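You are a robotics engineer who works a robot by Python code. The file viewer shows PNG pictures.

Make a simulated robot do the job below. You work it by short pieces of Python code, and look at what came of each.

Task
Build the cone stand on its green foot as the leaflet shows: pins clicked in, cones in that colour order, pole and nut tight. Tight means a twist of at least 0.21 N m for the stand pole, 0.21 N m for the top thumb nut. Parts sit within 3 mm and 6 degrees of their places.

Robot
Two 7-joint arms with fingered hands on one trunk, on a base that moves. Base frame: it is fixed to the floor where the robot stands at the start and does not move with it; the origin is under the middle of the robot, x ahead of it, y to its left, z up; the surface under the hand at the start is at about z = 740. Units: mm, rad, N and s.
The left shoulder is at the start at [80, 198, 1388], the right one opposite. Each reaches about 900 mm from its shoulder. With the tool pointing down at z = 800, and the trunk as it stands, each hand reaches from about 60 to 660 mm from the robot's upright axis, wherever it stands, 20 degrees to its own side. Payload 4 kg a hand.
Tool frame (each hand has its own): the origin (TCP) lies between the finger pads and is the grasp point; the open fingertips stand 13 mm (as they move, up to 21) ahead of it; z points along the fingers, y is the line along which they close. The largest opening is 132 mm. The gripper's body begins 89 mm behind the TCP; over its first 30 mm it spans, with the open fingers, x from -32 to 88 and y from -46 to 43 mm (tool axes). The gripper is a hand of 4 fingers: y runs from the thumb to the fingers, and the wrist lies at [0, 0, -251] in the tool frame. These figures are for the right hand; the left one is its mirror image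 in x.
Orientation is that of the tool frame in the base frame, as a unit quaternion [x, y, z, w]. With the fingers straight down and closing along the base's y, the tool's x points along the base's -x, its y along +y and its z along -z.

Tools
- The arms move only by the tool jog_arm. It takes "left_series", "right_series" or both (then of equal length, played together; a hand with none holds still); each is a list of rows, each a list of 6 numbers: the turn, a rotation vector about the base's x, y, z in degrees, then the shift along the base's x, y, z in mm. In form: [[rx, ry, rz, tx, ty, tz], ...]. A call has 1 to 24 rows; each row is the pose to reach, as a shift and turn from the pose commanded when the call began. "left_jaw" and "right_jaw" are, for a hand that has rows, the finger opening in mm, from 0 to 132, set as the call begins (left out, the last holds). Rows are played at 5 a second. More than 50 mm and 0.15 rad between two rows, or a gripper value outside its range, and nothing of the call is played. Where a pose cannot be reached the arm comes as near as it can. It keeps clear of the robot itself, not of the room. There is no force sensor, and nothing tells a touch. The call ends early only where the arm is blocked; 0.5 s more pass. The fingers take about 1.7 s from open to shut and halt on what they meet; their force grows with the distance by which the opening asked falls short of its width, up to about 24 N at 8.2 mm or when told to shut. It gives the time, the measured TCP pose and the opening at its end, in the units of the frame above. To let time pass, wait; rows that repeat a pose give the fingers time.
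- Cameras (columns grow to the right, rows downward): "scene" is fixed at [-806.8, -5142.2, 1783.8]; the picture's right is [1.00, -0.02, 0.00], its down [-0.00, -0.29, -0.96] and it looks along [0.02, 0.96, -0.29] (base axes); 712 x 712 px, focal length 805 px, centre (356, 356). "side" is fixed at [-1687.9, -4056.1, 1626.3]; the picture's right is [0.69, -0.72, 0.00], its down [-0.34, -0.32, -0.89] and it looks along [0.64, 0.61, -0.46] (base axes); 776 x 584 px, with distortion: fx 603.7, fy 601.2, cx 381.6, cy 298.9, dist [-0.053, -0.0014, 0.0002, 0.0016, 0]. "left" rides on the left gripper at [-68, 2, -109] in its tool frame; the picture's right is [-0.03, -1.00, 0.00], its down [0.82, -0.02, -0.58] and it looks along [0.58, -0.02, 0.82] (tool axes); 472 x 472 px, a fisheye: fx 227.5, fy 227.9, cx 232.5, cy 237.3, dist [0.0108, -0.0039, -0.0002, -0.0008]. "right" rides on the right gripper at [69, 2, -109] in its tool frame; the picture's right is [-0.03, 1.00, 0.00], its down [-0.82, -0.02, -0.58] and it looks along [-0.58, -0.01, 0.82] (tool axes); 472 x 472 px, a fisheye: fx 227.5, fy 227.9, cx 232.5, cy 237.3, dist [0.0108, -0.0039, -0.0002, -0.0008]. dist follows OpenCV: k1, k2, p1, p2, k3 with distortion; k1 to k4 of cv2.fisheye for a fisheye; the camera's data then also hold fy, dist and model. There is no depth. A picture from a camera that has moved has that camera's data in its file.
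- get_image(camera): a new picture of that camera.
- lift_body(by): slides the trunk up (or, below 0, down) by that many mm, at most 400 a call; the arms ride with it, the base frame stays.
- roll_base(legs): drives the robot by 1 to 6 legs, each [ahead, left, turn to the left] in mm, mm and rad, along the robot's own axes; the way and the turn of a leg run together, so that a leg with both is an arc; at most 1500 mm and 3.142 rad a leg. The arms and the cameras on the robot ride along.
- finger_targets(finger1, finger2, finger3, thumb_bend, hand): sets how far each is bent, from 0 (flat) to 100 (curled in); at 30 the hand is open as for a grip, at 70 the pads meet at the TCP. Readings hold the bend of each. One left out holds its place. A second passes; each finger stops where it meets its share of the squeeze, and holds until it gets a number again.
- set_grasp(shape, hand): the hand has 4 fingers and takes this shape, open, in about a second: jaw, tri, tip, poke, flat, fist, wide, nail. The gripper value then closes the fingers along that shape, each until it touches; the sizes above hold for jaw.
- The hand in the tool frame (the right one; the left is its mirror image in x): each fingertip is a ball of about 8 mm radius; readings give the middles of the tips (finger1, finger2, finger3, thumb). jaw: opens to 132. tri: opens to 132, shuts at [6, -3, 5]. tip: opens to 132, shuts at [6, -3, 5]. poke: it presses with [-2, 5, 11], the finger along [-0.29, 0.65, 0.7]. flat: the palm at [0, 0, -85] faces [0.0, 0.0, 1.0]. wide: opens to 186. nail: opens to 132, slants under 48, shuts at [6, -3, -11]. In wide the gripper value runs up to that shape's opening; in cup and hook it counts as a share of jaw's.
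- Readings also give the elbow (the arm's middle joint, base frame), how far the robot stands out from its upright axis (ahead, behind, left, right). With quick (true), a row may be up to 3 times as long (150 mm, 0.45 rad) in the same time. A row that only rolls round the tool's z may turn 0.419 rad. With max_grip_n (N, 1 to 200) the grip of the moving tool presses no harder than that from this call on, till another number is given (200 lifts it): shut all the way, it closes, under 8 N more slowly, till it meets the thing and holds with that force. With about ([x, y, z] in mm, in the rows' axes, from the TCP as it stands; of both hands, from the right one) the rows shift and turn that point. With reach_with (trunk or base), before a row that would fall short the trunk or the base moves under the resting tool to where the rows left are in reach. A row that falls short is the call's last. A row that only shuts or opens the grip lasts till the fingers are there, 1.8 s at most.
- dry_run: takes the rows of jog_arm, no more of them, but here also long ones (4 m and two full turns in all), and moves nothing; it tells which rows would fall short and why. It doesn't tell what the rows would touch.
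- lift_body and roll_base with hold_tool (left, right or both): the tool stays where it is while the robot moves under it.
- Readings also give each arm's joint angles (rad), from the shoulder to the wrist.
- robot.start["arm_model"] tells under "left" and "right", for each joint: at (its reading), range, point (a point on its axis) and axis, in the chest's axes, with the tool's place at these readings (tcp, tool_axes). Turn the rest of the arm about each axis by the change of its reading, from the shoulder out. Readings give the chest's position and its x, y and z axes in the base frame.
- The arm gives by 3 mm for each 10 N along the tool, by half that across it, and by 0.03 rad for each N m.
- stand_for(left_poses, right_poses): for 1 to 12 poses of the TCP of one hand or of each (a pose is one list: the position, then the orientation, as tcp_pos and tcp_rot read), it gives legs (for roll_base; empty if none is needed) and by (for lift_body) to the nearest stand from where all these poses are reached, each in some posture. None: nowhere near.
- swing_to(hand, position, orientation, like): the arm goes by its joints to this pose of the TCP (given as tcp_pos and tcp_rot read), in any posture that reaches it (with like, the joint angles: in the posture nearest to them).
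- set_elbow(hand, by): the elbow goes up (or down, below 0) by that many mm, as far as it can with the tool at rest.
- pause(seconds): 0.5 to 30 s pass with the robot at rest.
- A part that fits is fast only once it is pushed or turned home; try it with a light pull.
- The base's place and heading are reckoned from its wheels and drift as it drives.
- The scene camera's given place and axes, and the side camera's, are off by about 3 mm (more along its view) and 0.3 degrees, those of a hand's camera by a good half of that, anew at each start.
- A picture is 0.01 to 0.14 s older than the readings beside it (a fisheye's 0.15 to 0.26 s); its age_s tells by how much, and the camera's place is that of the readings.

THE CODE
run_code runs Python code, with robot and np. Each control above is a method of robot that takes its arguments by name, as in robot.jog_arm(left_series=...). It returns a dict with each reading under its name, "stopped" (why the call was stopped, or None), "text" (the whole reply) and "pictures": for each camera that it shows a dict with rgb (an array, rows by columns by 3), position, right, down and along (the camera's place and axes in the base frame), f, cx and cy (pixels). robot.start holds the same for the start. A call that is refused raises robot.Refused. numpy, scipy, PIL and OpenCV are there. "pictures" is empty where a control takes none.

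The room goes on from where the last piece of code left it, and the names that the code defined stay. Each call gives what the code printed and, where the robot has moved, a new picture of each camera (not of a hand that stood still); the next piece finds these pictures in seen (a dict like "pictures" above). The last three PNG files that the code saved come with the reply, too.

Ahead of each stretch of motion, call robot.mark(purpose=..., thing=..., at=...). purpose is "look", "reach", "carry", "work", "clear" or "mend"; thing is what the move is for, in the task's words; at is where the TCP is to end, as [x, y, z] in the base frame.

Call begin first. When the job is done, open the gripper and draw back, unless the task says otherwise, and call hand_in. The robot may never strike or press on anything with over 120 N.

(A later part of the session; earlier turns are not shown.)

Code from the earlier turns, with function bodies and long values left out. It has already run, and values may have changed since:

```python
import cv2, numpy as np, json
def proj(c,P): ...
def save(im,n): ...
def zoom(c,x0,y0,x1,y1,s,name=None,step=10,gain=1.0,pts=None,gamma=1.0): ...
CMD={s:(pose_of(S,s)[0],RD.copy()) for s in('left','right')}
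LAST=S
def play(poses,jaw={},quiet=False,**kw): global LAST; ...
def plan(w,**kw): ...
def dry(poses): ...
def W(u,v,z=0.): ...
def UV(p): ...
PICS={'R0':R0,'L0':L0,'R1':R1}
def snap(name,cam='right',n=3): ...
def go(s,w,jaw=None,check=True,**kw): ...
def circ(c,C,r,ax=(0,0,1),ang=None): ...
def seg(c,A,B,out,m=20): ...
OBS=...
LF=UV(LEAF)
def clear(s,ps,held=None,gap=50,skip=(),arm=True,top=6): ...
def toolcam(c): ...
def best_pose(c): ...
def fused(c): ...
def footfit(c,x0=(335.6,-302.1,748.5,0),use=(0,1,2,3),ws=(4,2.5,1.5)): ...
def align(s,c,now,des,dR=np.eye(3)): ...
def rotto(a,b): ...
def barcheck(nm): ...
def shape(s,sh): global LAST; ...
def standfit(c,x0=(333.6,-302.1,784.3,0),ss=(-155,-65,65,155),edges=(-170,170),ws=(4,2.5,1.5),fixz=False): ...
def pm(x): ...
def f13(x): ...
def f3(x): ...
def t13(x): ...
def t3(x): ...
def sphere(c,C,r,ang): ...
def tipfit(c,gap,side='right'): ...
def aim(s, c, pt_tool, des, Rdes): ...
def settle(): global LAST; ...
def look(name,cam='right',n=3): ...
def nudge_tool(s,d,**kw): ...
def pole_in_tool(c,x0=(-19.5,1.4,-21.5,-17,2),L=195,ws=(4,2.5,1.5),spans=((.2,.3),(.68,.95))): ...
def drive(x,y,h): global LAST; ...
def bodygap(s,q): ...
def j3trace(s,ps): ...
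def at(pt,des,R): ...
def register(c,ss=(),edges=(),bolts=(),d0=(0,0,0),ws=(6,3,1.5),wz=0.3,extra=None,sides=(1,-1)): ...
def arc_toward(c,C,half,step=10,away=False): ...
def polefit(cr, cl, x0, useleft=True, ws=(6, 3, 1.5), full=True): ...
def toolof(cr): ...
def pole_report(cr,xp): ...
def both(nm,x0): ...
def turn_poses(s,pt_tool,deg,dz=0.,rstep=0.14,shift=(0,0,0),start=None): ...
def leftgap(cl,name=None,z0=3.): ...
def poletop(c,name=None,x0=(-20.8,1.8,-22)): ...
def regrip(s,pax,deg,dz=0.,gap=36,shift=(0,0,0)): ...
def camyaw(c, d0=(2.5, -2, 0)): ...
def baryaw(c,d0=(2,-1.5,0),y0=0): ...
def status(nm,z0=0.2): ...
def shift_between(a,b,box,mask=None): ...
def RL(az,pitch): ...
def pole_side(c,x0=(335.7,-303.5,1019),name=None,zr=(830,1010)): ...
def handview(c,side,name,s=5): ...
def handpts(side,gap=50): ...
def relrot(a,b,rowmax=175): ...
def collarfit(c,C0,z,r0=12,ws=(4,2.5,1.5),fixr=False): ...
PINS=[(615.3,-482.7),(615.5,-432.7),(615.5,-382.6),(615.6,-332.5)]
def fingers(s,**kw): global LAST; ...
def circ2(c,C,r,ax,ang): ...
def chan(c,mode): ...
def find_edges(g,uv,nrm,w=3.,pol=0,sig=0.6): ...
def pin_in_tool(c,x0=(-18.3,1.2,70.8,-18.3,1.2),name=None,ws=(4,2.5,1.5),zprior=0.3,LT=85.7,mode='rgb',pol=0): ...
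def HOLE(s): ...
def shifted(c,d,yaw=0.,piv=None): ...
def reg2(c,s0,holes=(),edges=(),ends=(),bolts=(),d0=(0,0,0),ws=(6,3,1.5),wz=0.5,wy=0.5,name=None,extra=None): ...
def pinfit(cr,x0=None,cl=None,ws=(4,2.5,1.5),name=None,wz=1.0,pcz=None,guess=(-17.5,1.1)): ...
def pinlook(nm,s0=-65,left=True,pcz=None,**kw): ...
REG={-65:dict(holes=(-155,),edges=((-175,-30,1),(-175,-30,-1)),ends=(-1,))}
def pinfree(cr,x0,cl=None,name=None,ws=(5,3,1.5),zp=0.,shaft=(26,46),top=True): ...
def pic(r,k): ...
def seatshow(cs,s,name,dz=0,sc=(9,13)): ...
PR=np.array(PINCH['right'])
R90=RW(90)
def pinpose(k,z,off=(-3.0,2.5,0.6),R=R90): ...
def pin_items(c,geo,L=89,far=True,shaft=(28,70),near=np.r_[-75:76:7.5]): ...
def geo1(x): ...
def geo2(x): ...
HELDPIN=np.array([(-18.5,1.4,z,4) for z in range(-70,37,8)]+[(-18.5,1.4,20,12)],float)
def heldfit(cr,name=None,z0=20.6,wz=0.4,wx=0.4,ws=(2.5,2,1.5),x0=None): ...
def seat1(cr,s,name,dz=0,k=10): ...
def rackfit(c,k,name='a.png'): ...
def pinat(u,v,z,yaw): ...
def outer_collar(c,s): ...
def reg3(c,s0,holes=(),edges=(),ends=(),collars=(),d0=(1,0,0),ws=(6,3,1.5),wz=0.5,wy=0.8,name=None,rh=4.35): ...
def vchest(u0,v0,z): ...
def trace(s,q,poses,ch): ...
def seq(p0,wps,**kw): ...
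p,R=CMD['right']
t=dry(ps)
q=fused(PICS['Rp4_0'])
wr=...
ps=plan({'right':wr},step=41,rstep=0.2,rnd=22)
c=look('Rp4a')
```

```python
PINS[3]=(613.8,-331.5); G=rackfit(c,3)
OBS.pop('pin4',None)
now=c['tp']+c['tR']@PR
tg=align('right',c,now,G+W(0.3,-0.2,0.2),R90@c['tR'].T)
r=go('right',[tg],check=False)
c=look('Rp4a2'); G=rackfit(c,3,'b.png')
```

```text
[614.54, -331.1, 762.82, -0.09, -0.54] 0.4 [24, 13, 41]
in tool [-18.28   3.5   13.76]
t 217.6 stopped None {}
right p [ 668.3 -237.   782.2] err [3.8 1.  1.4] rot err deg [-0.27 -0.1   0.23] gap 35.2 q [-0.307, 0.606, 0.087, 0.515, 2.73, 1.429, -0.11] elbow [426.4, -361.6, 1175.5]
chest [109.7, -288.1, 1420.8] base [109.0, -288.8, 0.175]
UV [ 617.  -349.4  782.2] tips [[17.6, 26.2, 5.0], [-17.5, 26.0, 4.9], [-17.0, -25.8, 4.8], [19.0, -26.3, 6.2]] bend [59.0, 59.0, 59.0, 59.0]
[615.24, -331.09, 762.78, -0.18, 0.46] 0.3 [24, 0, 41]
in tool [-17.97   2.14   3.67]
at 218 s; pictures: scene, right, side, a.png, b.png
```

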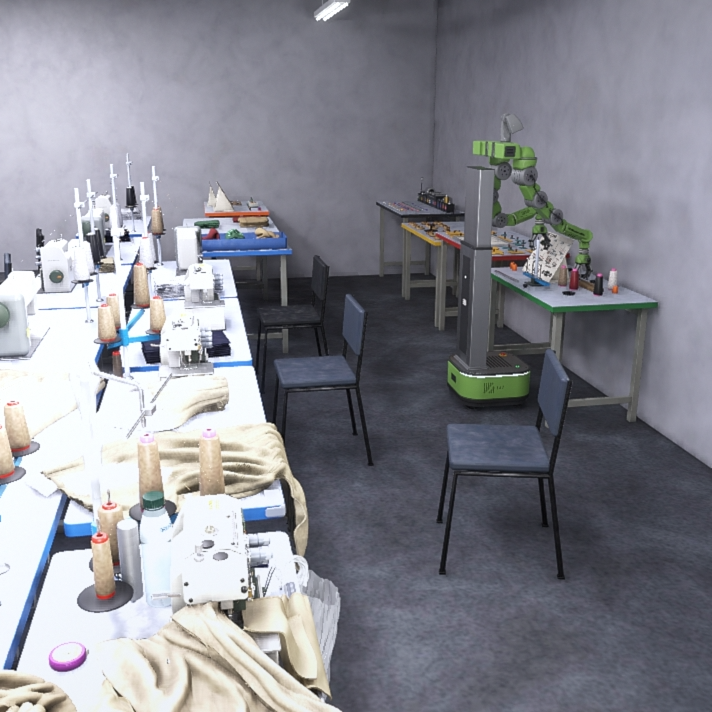

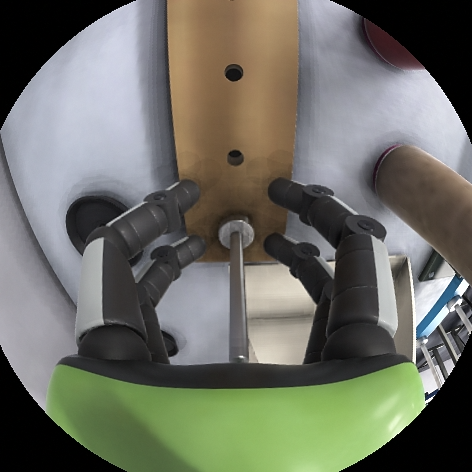

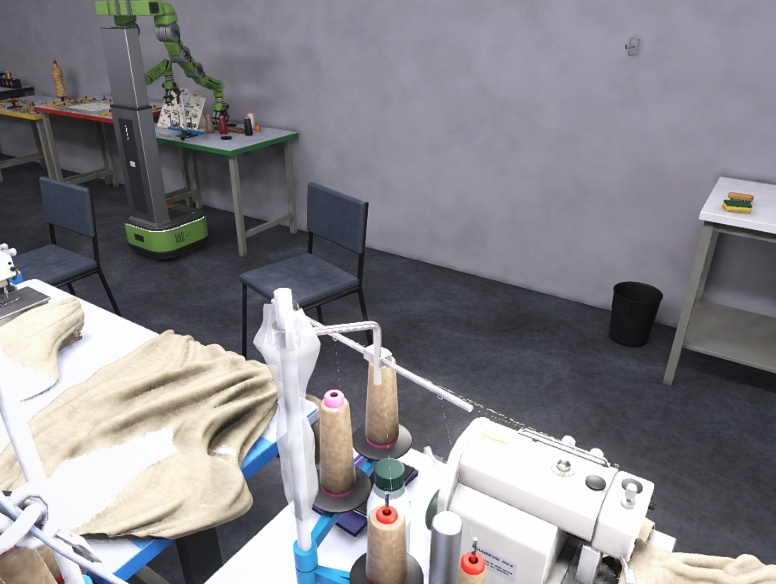

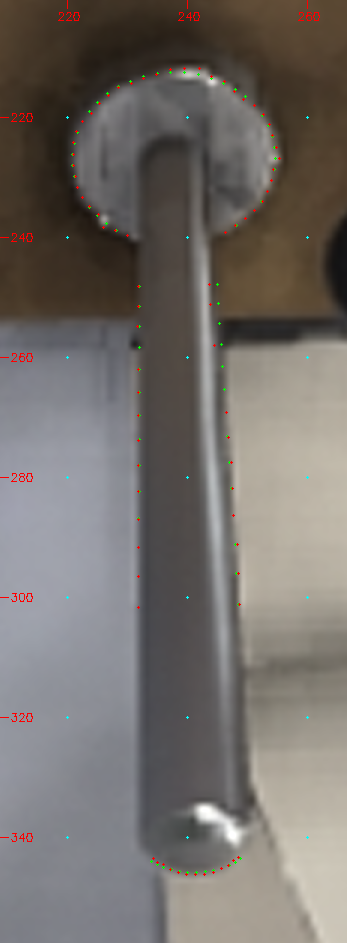

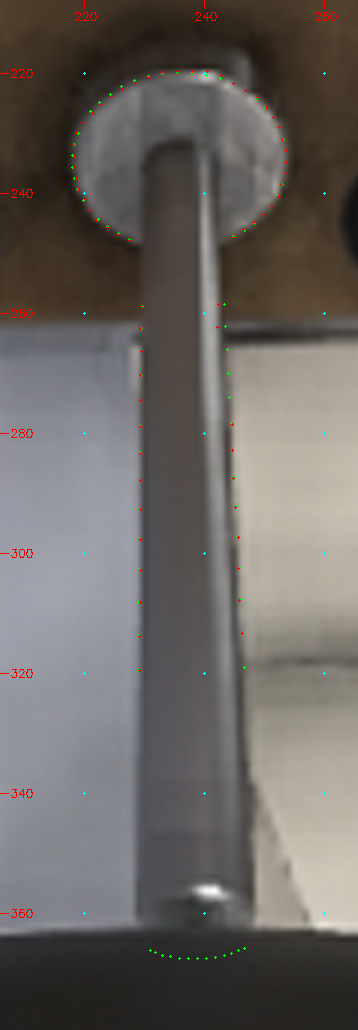

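```python
p,R=CMD['right']; r=go('right',[(p+W(-0.6,-0.55,0.7),R)],check=False)
fingers('right',finger2=72,finger3=72)
c=fused(snap('Rp4b')); A,d,xh=heldfit(c,wx=0.05,wz=1.0,z0=20.9,x0=[-18.5,1,21,0,0])
ks=('Rp2b','Rp3b','Rp4b')
save(np.vstack([np.hstack([zoom(PICS[k],212,204,256,250,8,gamma=0.7) for k in ks]),np.hstack([zoom(PICS[k],212,335,256,368,8,gamma=0.7) for k in ks])]),'b.png')
h=UV(HOLE(-155)); p,R=CMD['right']
end=pinat(h[0]+0.0,h[1]+0.3,825.5,90)
wr=[(p+[0,0,30],R),pinat(606,-350,900,90),pinat(545,-400,925,90),pinat(400,-452,915,90),pinat(h[0]+6,h[1],870,90),end]
ps=plan({'right':wr},step=46,rnd=28); j3trace('right',ps['right']); clear('right',ps['right'],held=HELDPIN,gap=36,top=8); print(dry(ps)[:30])
```

```text
t 218.8 stopped None {}
right p [ 667.1 -235.7  782.9] err [3.1 2.9 1.4] rot err deg [-0.19 -0.18  0.23] gap 35.2 q [-0.307, 0.597, 0.094, 0.524, 2.728, 1.436, -0.112] elbow [422.1, -361.4, 1174.3]
chest [109.5, -288.2, 1420.8] base [109.0, -288.8, 0.175]
UV [ 616.  -348.   782.9] tips [[17.6, 26.2, 5.0], [-17.5, 26.0, 4.9], [-17.0, -25.8, 4.8], [19.0, -26.3, 6.2]] bend [59.0, 59.0, 59.0, 59.0]
t 220.0 tips [[17.6, 26.2, 5.0], [-17.5, 9.3, 4.6], [-18.0, -10.2, 5.1], [19.0, -26.3, 6.2]] [59.0, 69.0, 69.0, 59.0] None
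held: tool [-18.51, 1.13, 21.48, 1.72, 0.33] tip [ 616.17 -330.1   747.05] tilt [-0.25 -1.03] rms 0.41 [19, 29, 10, 5]
right body gap [156, 137, 122, 97, 72, 48, 34, 30, 27, 26, 27, 28]
rows 12 clear: [('hand/leaf', 11, 0), ('held/table', 11, 0), ('held/tan', 27, 6), ('hand/tan', 27, 1), ('arm/leaf', 32, 0), ('hand/table', 36, 0), ('held/red', 40, 6), ('hand/red', 43, 7)]
qmin [-0.3  -0.82  0.21  0.62  2.31  1.57 -0.69  0.01] qmax [-0.12  0.49  0.94  1.68  2.68  2.29 -0.17  0.03] end [-0.13 -0.79  0.68  1.64  2.56  1.84 -0.46  0.01]
every row is in reach
right fi
at 220 s; pictures: scene, side, b.png
```

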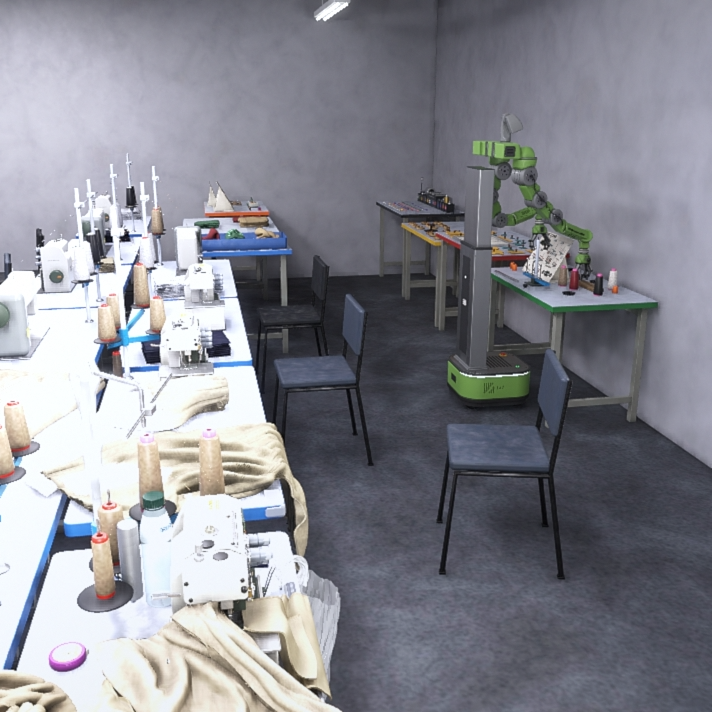

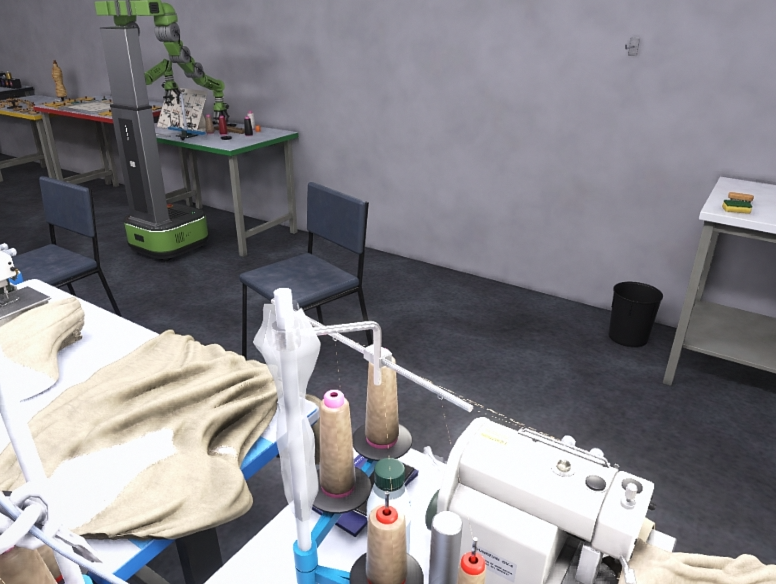

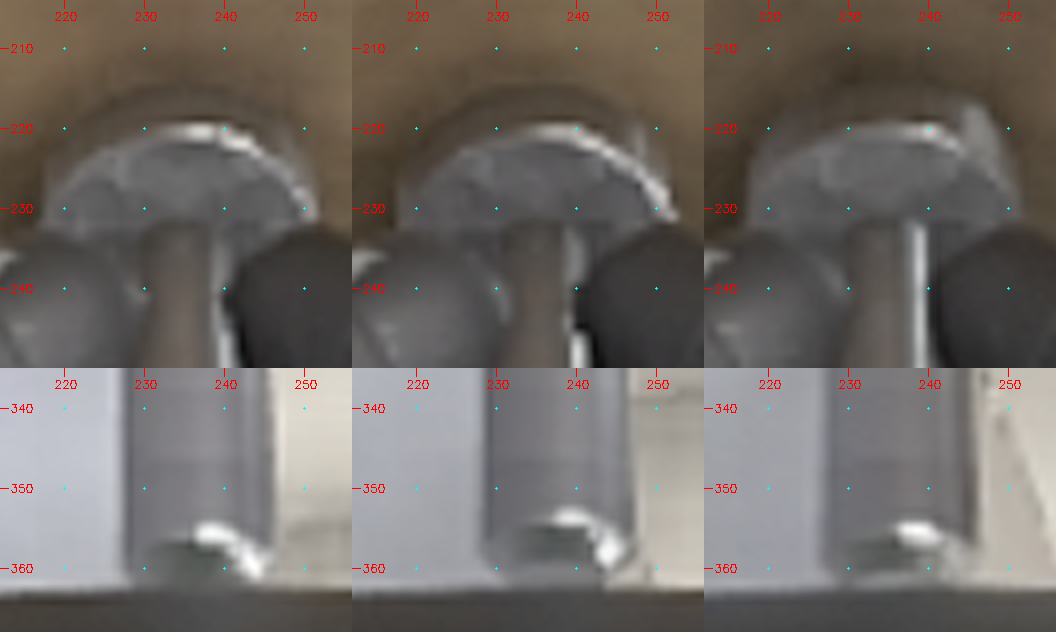

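```python
robot.mark(purpose='carry',thing='pin 4 to the outer right hole of the blue bar',at=[float(x) for x in end[0]-[0,0,16]])
r=play(ps)
c=look('Rp4d'); print(LAST['right_fingertips'],np.round(UV(c['tp']+c['tR']@PR),2))
save(cv2.resize(c['rgb'],None,fx=2,fy=2,interpolation=cv2.INTER_CUBIC),'a.png')
ks=('Rp1a','Rp4b','Rp4d')
save(np.vstack([np.hstack([zoom(PICS[k],205,170,265,250,7,gamma=0.7) for k in ks]),np.hstack([zoom(PICS[k],205,335,265,368,7,gamma=0.7) for k in ks])]),'b.png')
```

```text
t 223.5 stopped None {}
right p [ 412.9 -410.3  833.5] err [3.2 0.1 3. ] rot err deg [-0.26  0.22 -0.02] gap 37.7 q [-0.133, -0.784, 0.675, 1.639, 2.55, 1.857, -0.457] elbow [128.9, -497.2, 1134.4]
chest [109.2, -288.5, 1423.4] base [109.0, -288.8, 0.175]
[[17.6, 26.2, 5.0], [-17.5, 9.3, 4.6], [-17.5, -9.7, 4.7], [19.0, -26.3, 6.2]] [ 334.42 -456.43  828.7 ]
at 224 s; pictures: scene, right, side, a.png, b.png
```

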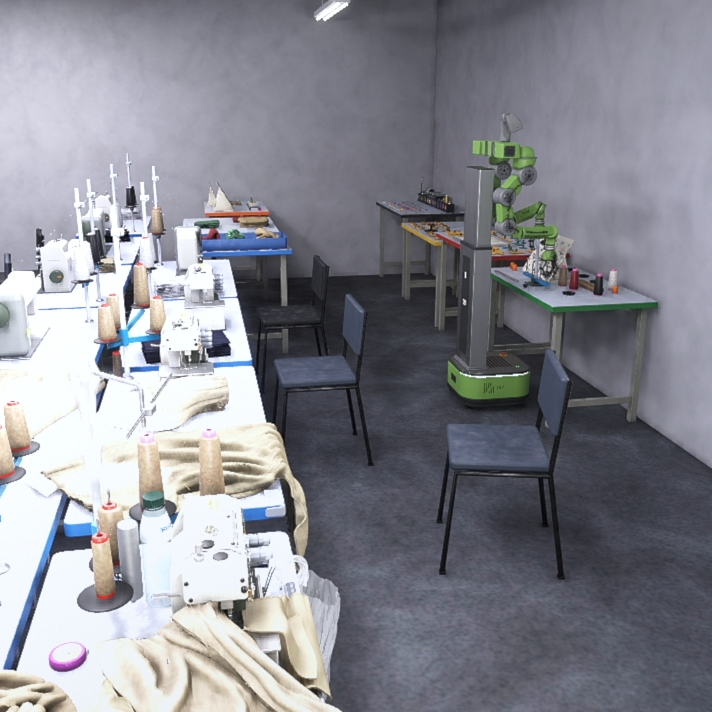

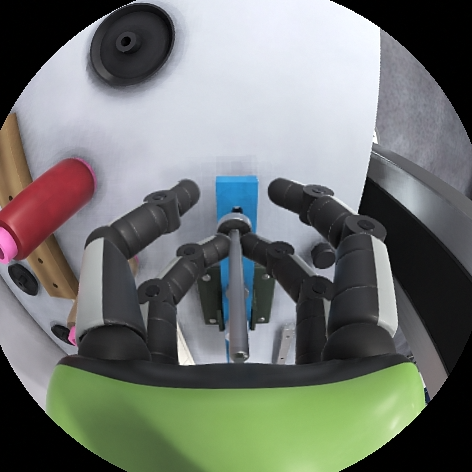

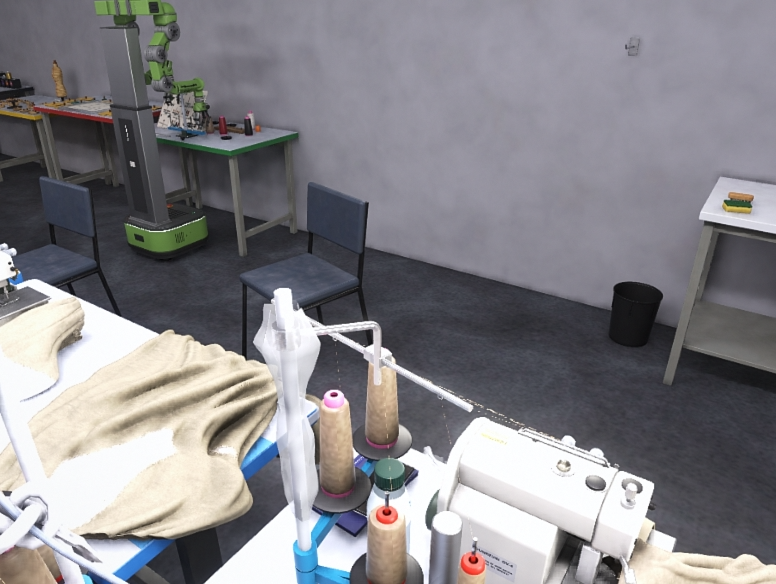

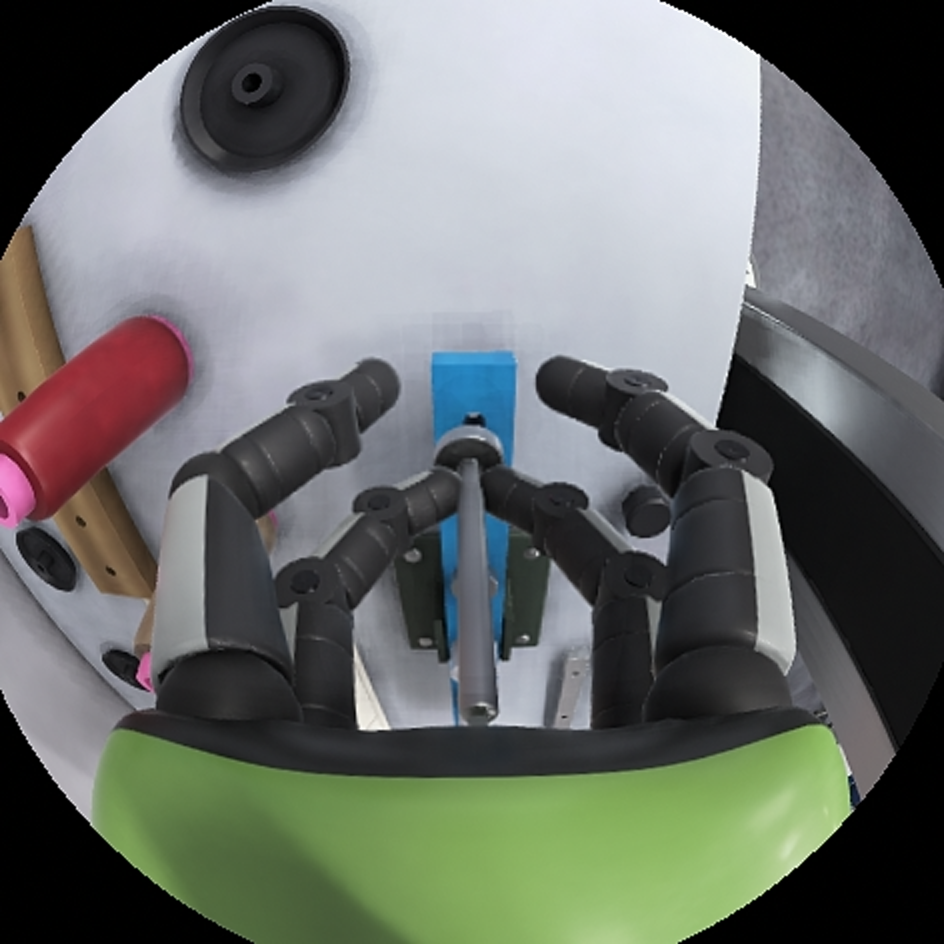

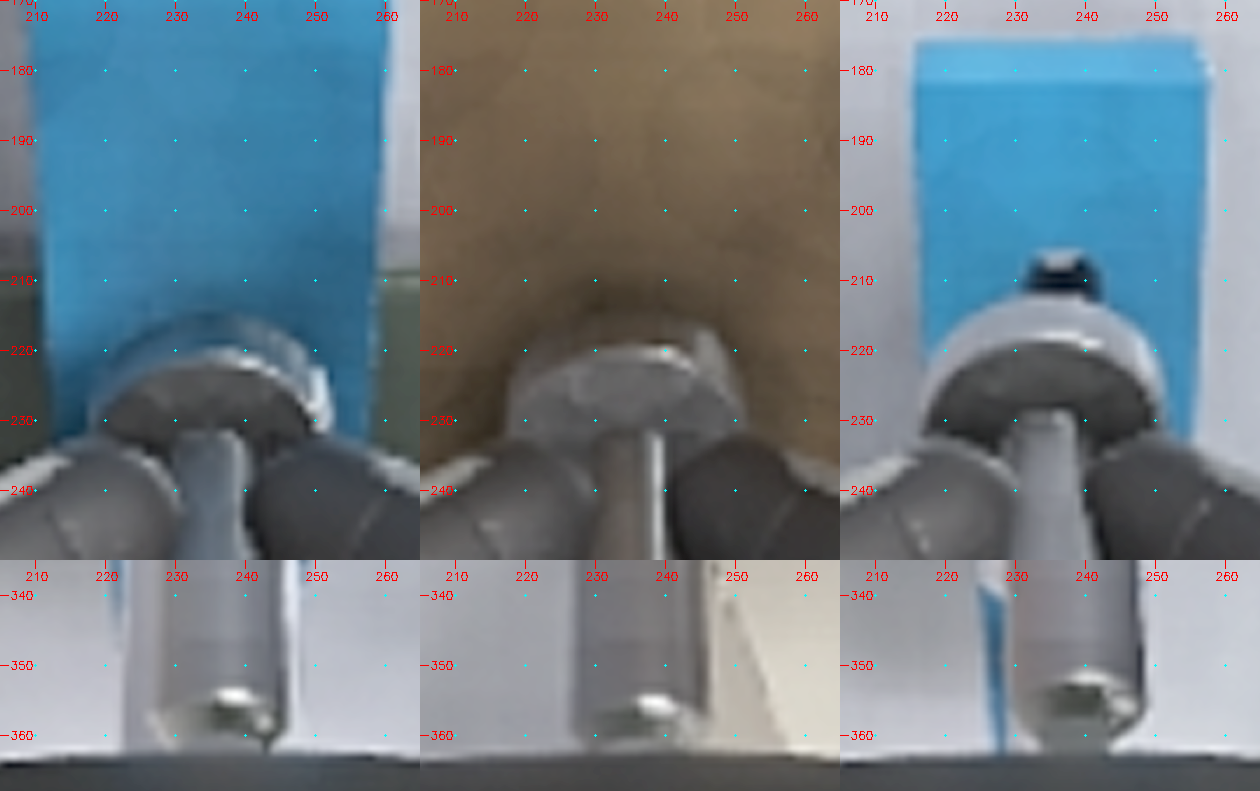

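```python
REG[-155]=dict(edges=((-176,-140,1),(-176,-140,-1)),ends=(-1,))
cr=reg3(c,-155,**REG[-155],d0=(2,0,0),name='c.png',wz=1.0)
A,d,xh=heldfit(cr,'a.png',x0=[-17,1,21,0,1],wx=0.1,wz=0.6,z0=20.9,ws=(3,2,1.5)); print('hole',np.round(UV(HOLE(-155)),2))
zoom(cr,215,170,260,230,14,'b.png',pts=np.vstack([circ(cr,HOLE(-155),4.2)[0],seg(cr,HOLE(-180)+W(-15,0,0),HOLE(-180)+W(15,0,0),[0,-1,0])[0]]));
```

```text
reg right [ 1.83  0.49 -0.09  0.06  4.35] rms 0.25 [27]
held: tool [-15.74, 0.99, 18.84, 1.98, 1.22] tip [ 333.1  -459.45  799.96] tilt [-0.59 -1.05] rms 0.53 [19, 27, 16, 5]
hole [ 330.79 -457.08  784.3 ]
at 224 s; pictures: c.png, a.png, b.png
```

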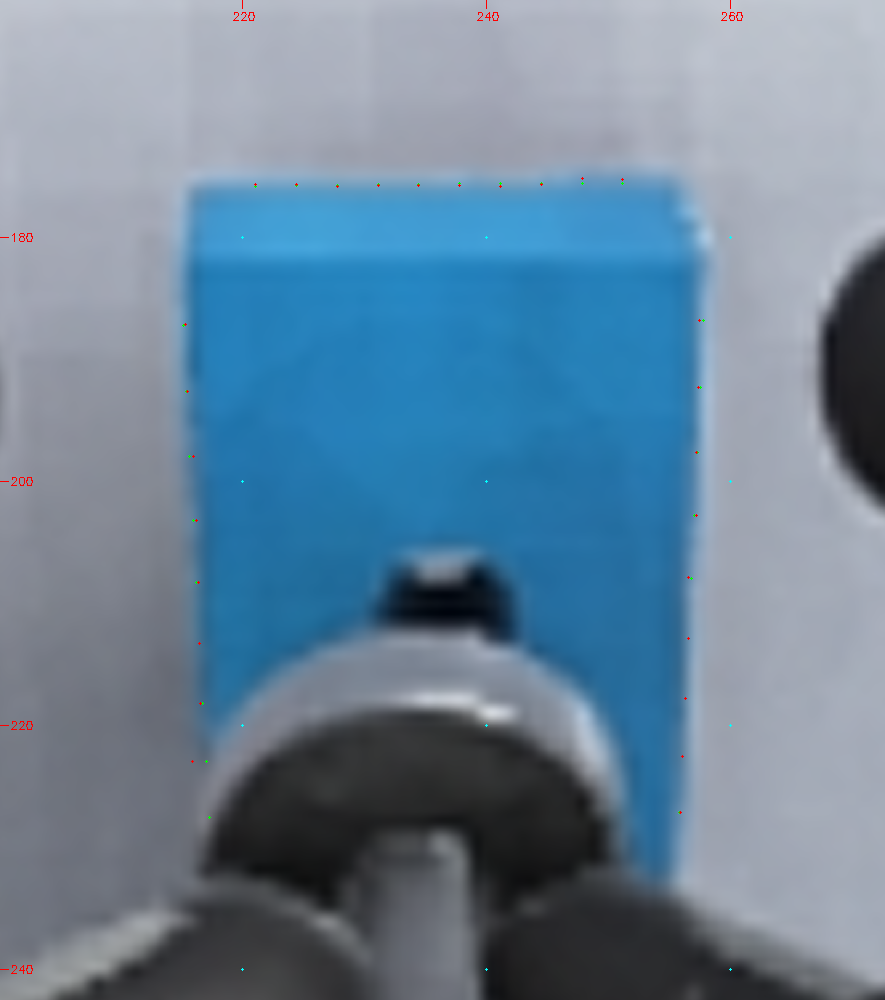

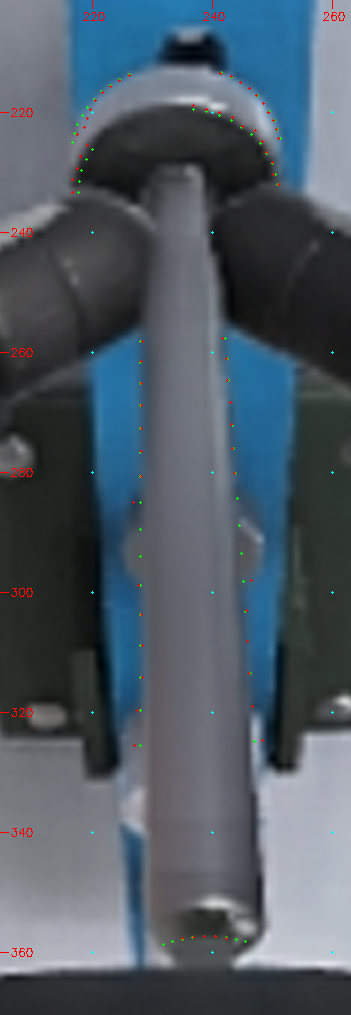

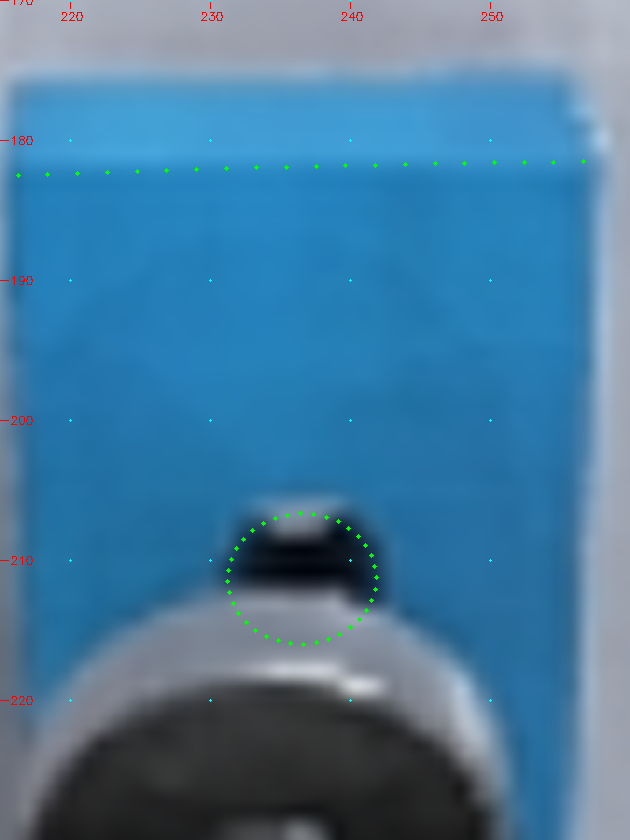

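```python
tip=cr['tp']+cr['tR']@np.array([-17.0,0.8,36.3]); print(np.round(UV(tip),2))
ps=[align('right',cr,tip,HOLE(-155)+W(0,-0.4,z)) for z in(7,2,-5)]
r=play({'right':ps})
c=look('Rp4e'); cr=reg3(c,-155,edges=((-177,-160,1),(-177,-160,-1)),ends=(-1,),d0=(2,0,0),wz=1.0); A,d,xh=heldfit(cr,x0=[-17,1,21,1,1],wx=0.1,wz=2,z0=21.3)
print(LAST['right_fingertips'],'pinch',np.round(UV(cr['tp']+cr['tR']@PR),2),'zerr',c['tp'][2]-CMD['right'][0][2])
save(np.hstack([zoom(PICS[k],200,170,270,368,5,gamma=0.7) for k in('Rp4d','Rp4e')]),'a.png')
```

```text
[ 333.08 -458.54  797.49]
t 225.0 stopped None {}
right p [ 410.7 -408.8  815.7] err [3.5 0.9 3.4] rot err deg [-0.09  0.07 -0.02] gap 37.7 q [-0.14, -0.756, 0.632, 1.604, 2.583, 1.787, -0.419] elbow [125.4, -503.0, 1131.3]
chest [109.0, -288.4, 1423.5] base [109.0, -288.8, 0.175]
reg right [ 1.61 -0.   -0.09  0.15  4.35] rms 0.09 [18]
held: tool [-17.24, 1.19, 21.27, 2.03, -0.08] tip [ 330.86 -456.51  779.77] tilt [ 0.12 -1.25] rms 0.4 [20, 31, 16, 9]
[[17.6, 26.2, 5.0], [-17.5, 9.3, 4.6], [-17.5, -9.7, 4.7], [19.0, -26.3, 6.2]] pinch [ 330.7  -455.56  811.03] zerr 3.650774123809242
at 226 s; pictures: scene, right, side, a.png
```

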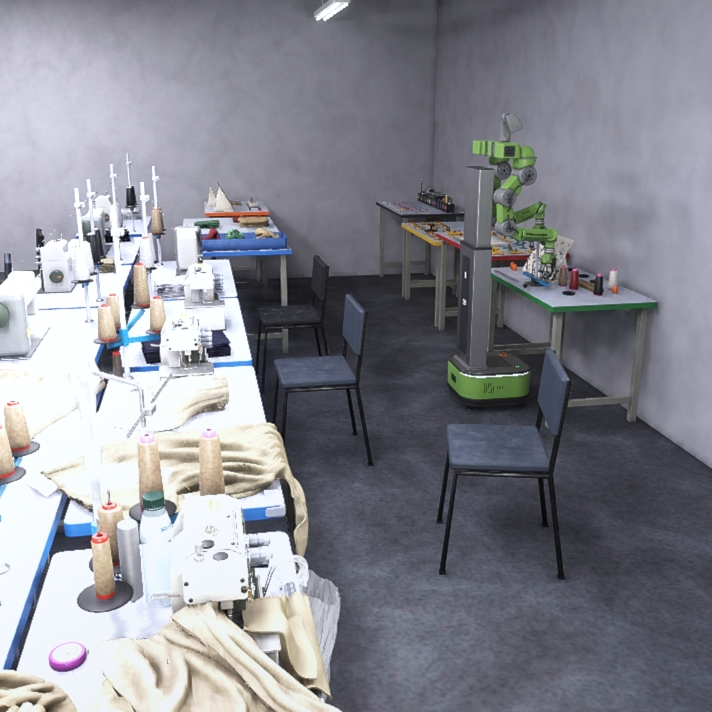

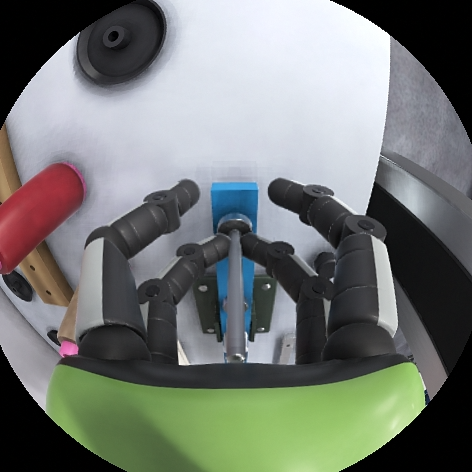

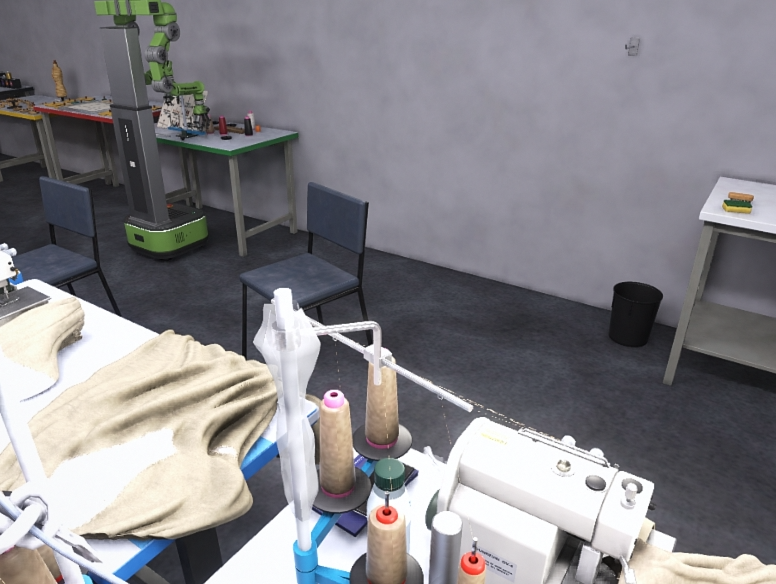

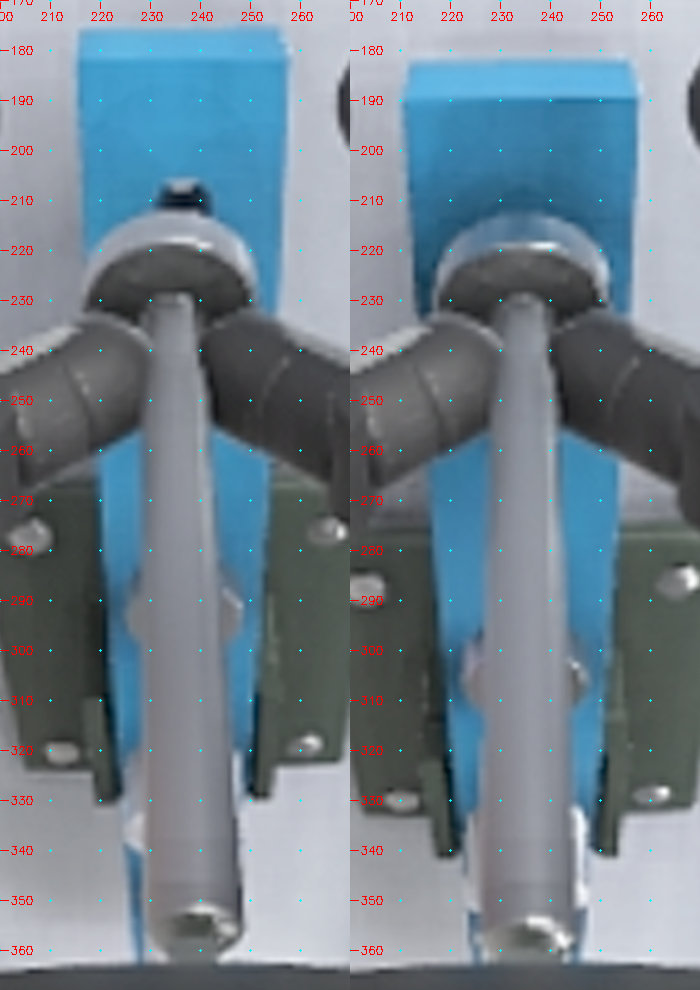

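```python
p,R=CMD['right']; dl=W(-0.2,-0.7,0)
robot.mark(purpose='work',thing='press pin 4 home',at=[float(x) for x in p+[0,0,-9]])
r=play({'right':[(p+dl+[0,0,-6],R),(p+dl+[0,0,-12],R),(p+dl+[0,0,-18.5],R)]})
REG[-155]=dict(edges=((-177,-162,1),(-177,-162,-1)),ends=(-1,))
c=look('Rp4f'); cr=reg3(c,-155,**REG[-155],d0=(2,0,0),wz=1.0)
print(LAST['right_fingertips'],'pinch',np.round(UV(cr['tp']+cr['tR']@PR),2),'zerr',c['tp'][2]-CMD['right'][0][2])
seat1(cr,-155,'a.png')
```

```text
t 226.6 stopped None {}
right p [ 411.3 -409.9  803.6] err [4.1 0.5 9.8] rot err deg [ 0.5  -0.12 -0.18] gap 37.7 q [-0.126, -0.73, 0.602, 1.576, 2.615, 1.738, -0.41] elbow [126.9, -500.1, 1129.3]
chest [106.0, -287.9, 1422.1] base [108.9, -288.8, 0.175]
reg right [ 1.97  0.23 -0.28  0.14  4.35] rms 0.15 [18]
[[17.6, 26.2, 5.0], [-18.5, 10.7, 3.2], [-16.7, -9.3, 3.3], [19.0, -26.3, 6.2]] pinch [ 331.18 -455.45  799.29] zerr 10.065730174392684
at 227 s; pictures: scene, right, side, a.png
```

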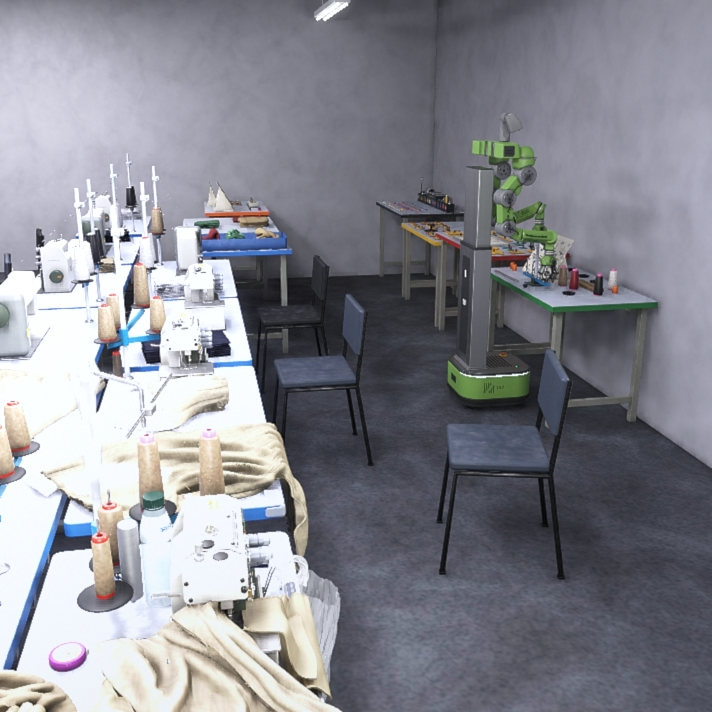

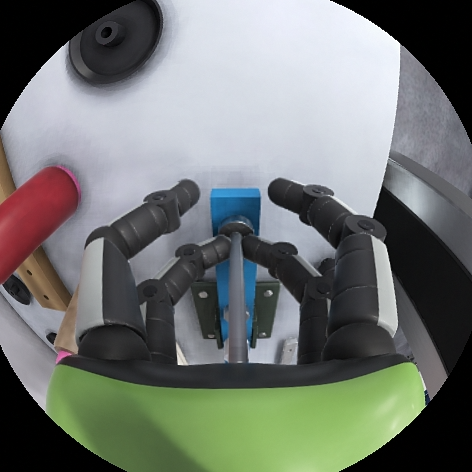

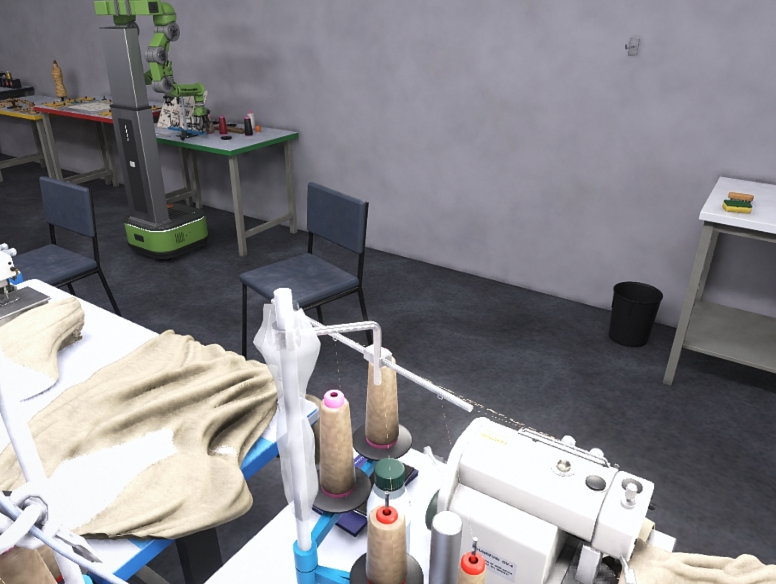

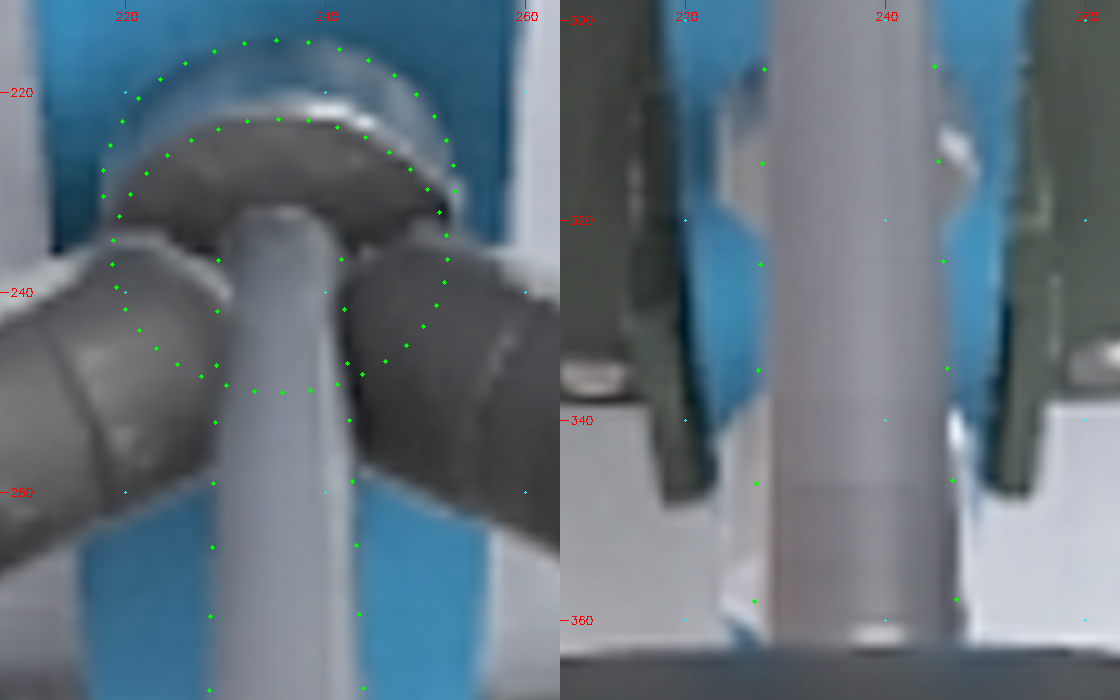

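```python
p,R=CMD['right']; dl=W(0,-0.8,0)
robot.mark(purpose='work',thing='light pull on pin 4',at=[float(x) for x in p+[0,0,14]])
r=play({'right':[(p+dl+[0,0,8],R),(p+dl+[0,0,14.5],R)]})
c=look('Rp4g'); cr=reg3(c,-155,**REG[-155],d0=(2,0,0),wz=1.0)
print(LAST['right_fingertips'],'pinch',np.round(UV(cr['tp']+cr['tR']@PR),2),'zerr',c['tp'][2]-CMD['right'][0][2])
seat1(cr,-155,'a.png')
OBS['p-155']=(332.8,-457,784,880,5)
q=fused(PICS['Rp4d']); zoom(q,80,0,185,100,10,'b.png',gamma=0.45);
q=fused(PICS['Rp4a2']); zoom(q,55,185,145,275,11,'c.png',gamma=0.45);
```

```text
t 227.9 stopped None {}
right p [ 409.5 -409.2  808.7] err [2.2 2.  0.4] rot err deg [-0.1   0.24 -0.18] gap 37.7 q [-0.134, -0.747, 0.618, 1.593, 2.594, 1.768, -0.412] elbow [123.8, -500.0, 1131.4]
chest [108.9, -288.0, 1423.4] base [109.0, -288.7, 0.175]
reg right [ 1.71  0.99 -0.19  0.09  4.35] rms 0.15 [18]
[[17.6, 26.2, 5.0], [-18.1, 8.2, 4.1], [-18.0, -10.1, 5.2], [19.0, -26.3, 6.2]] pinch [ 329.5  -456.41  804.28] zerr 0.8265347022094147
at 228 s; pictures: scene, right, side, a.png, b.png, c.png
```

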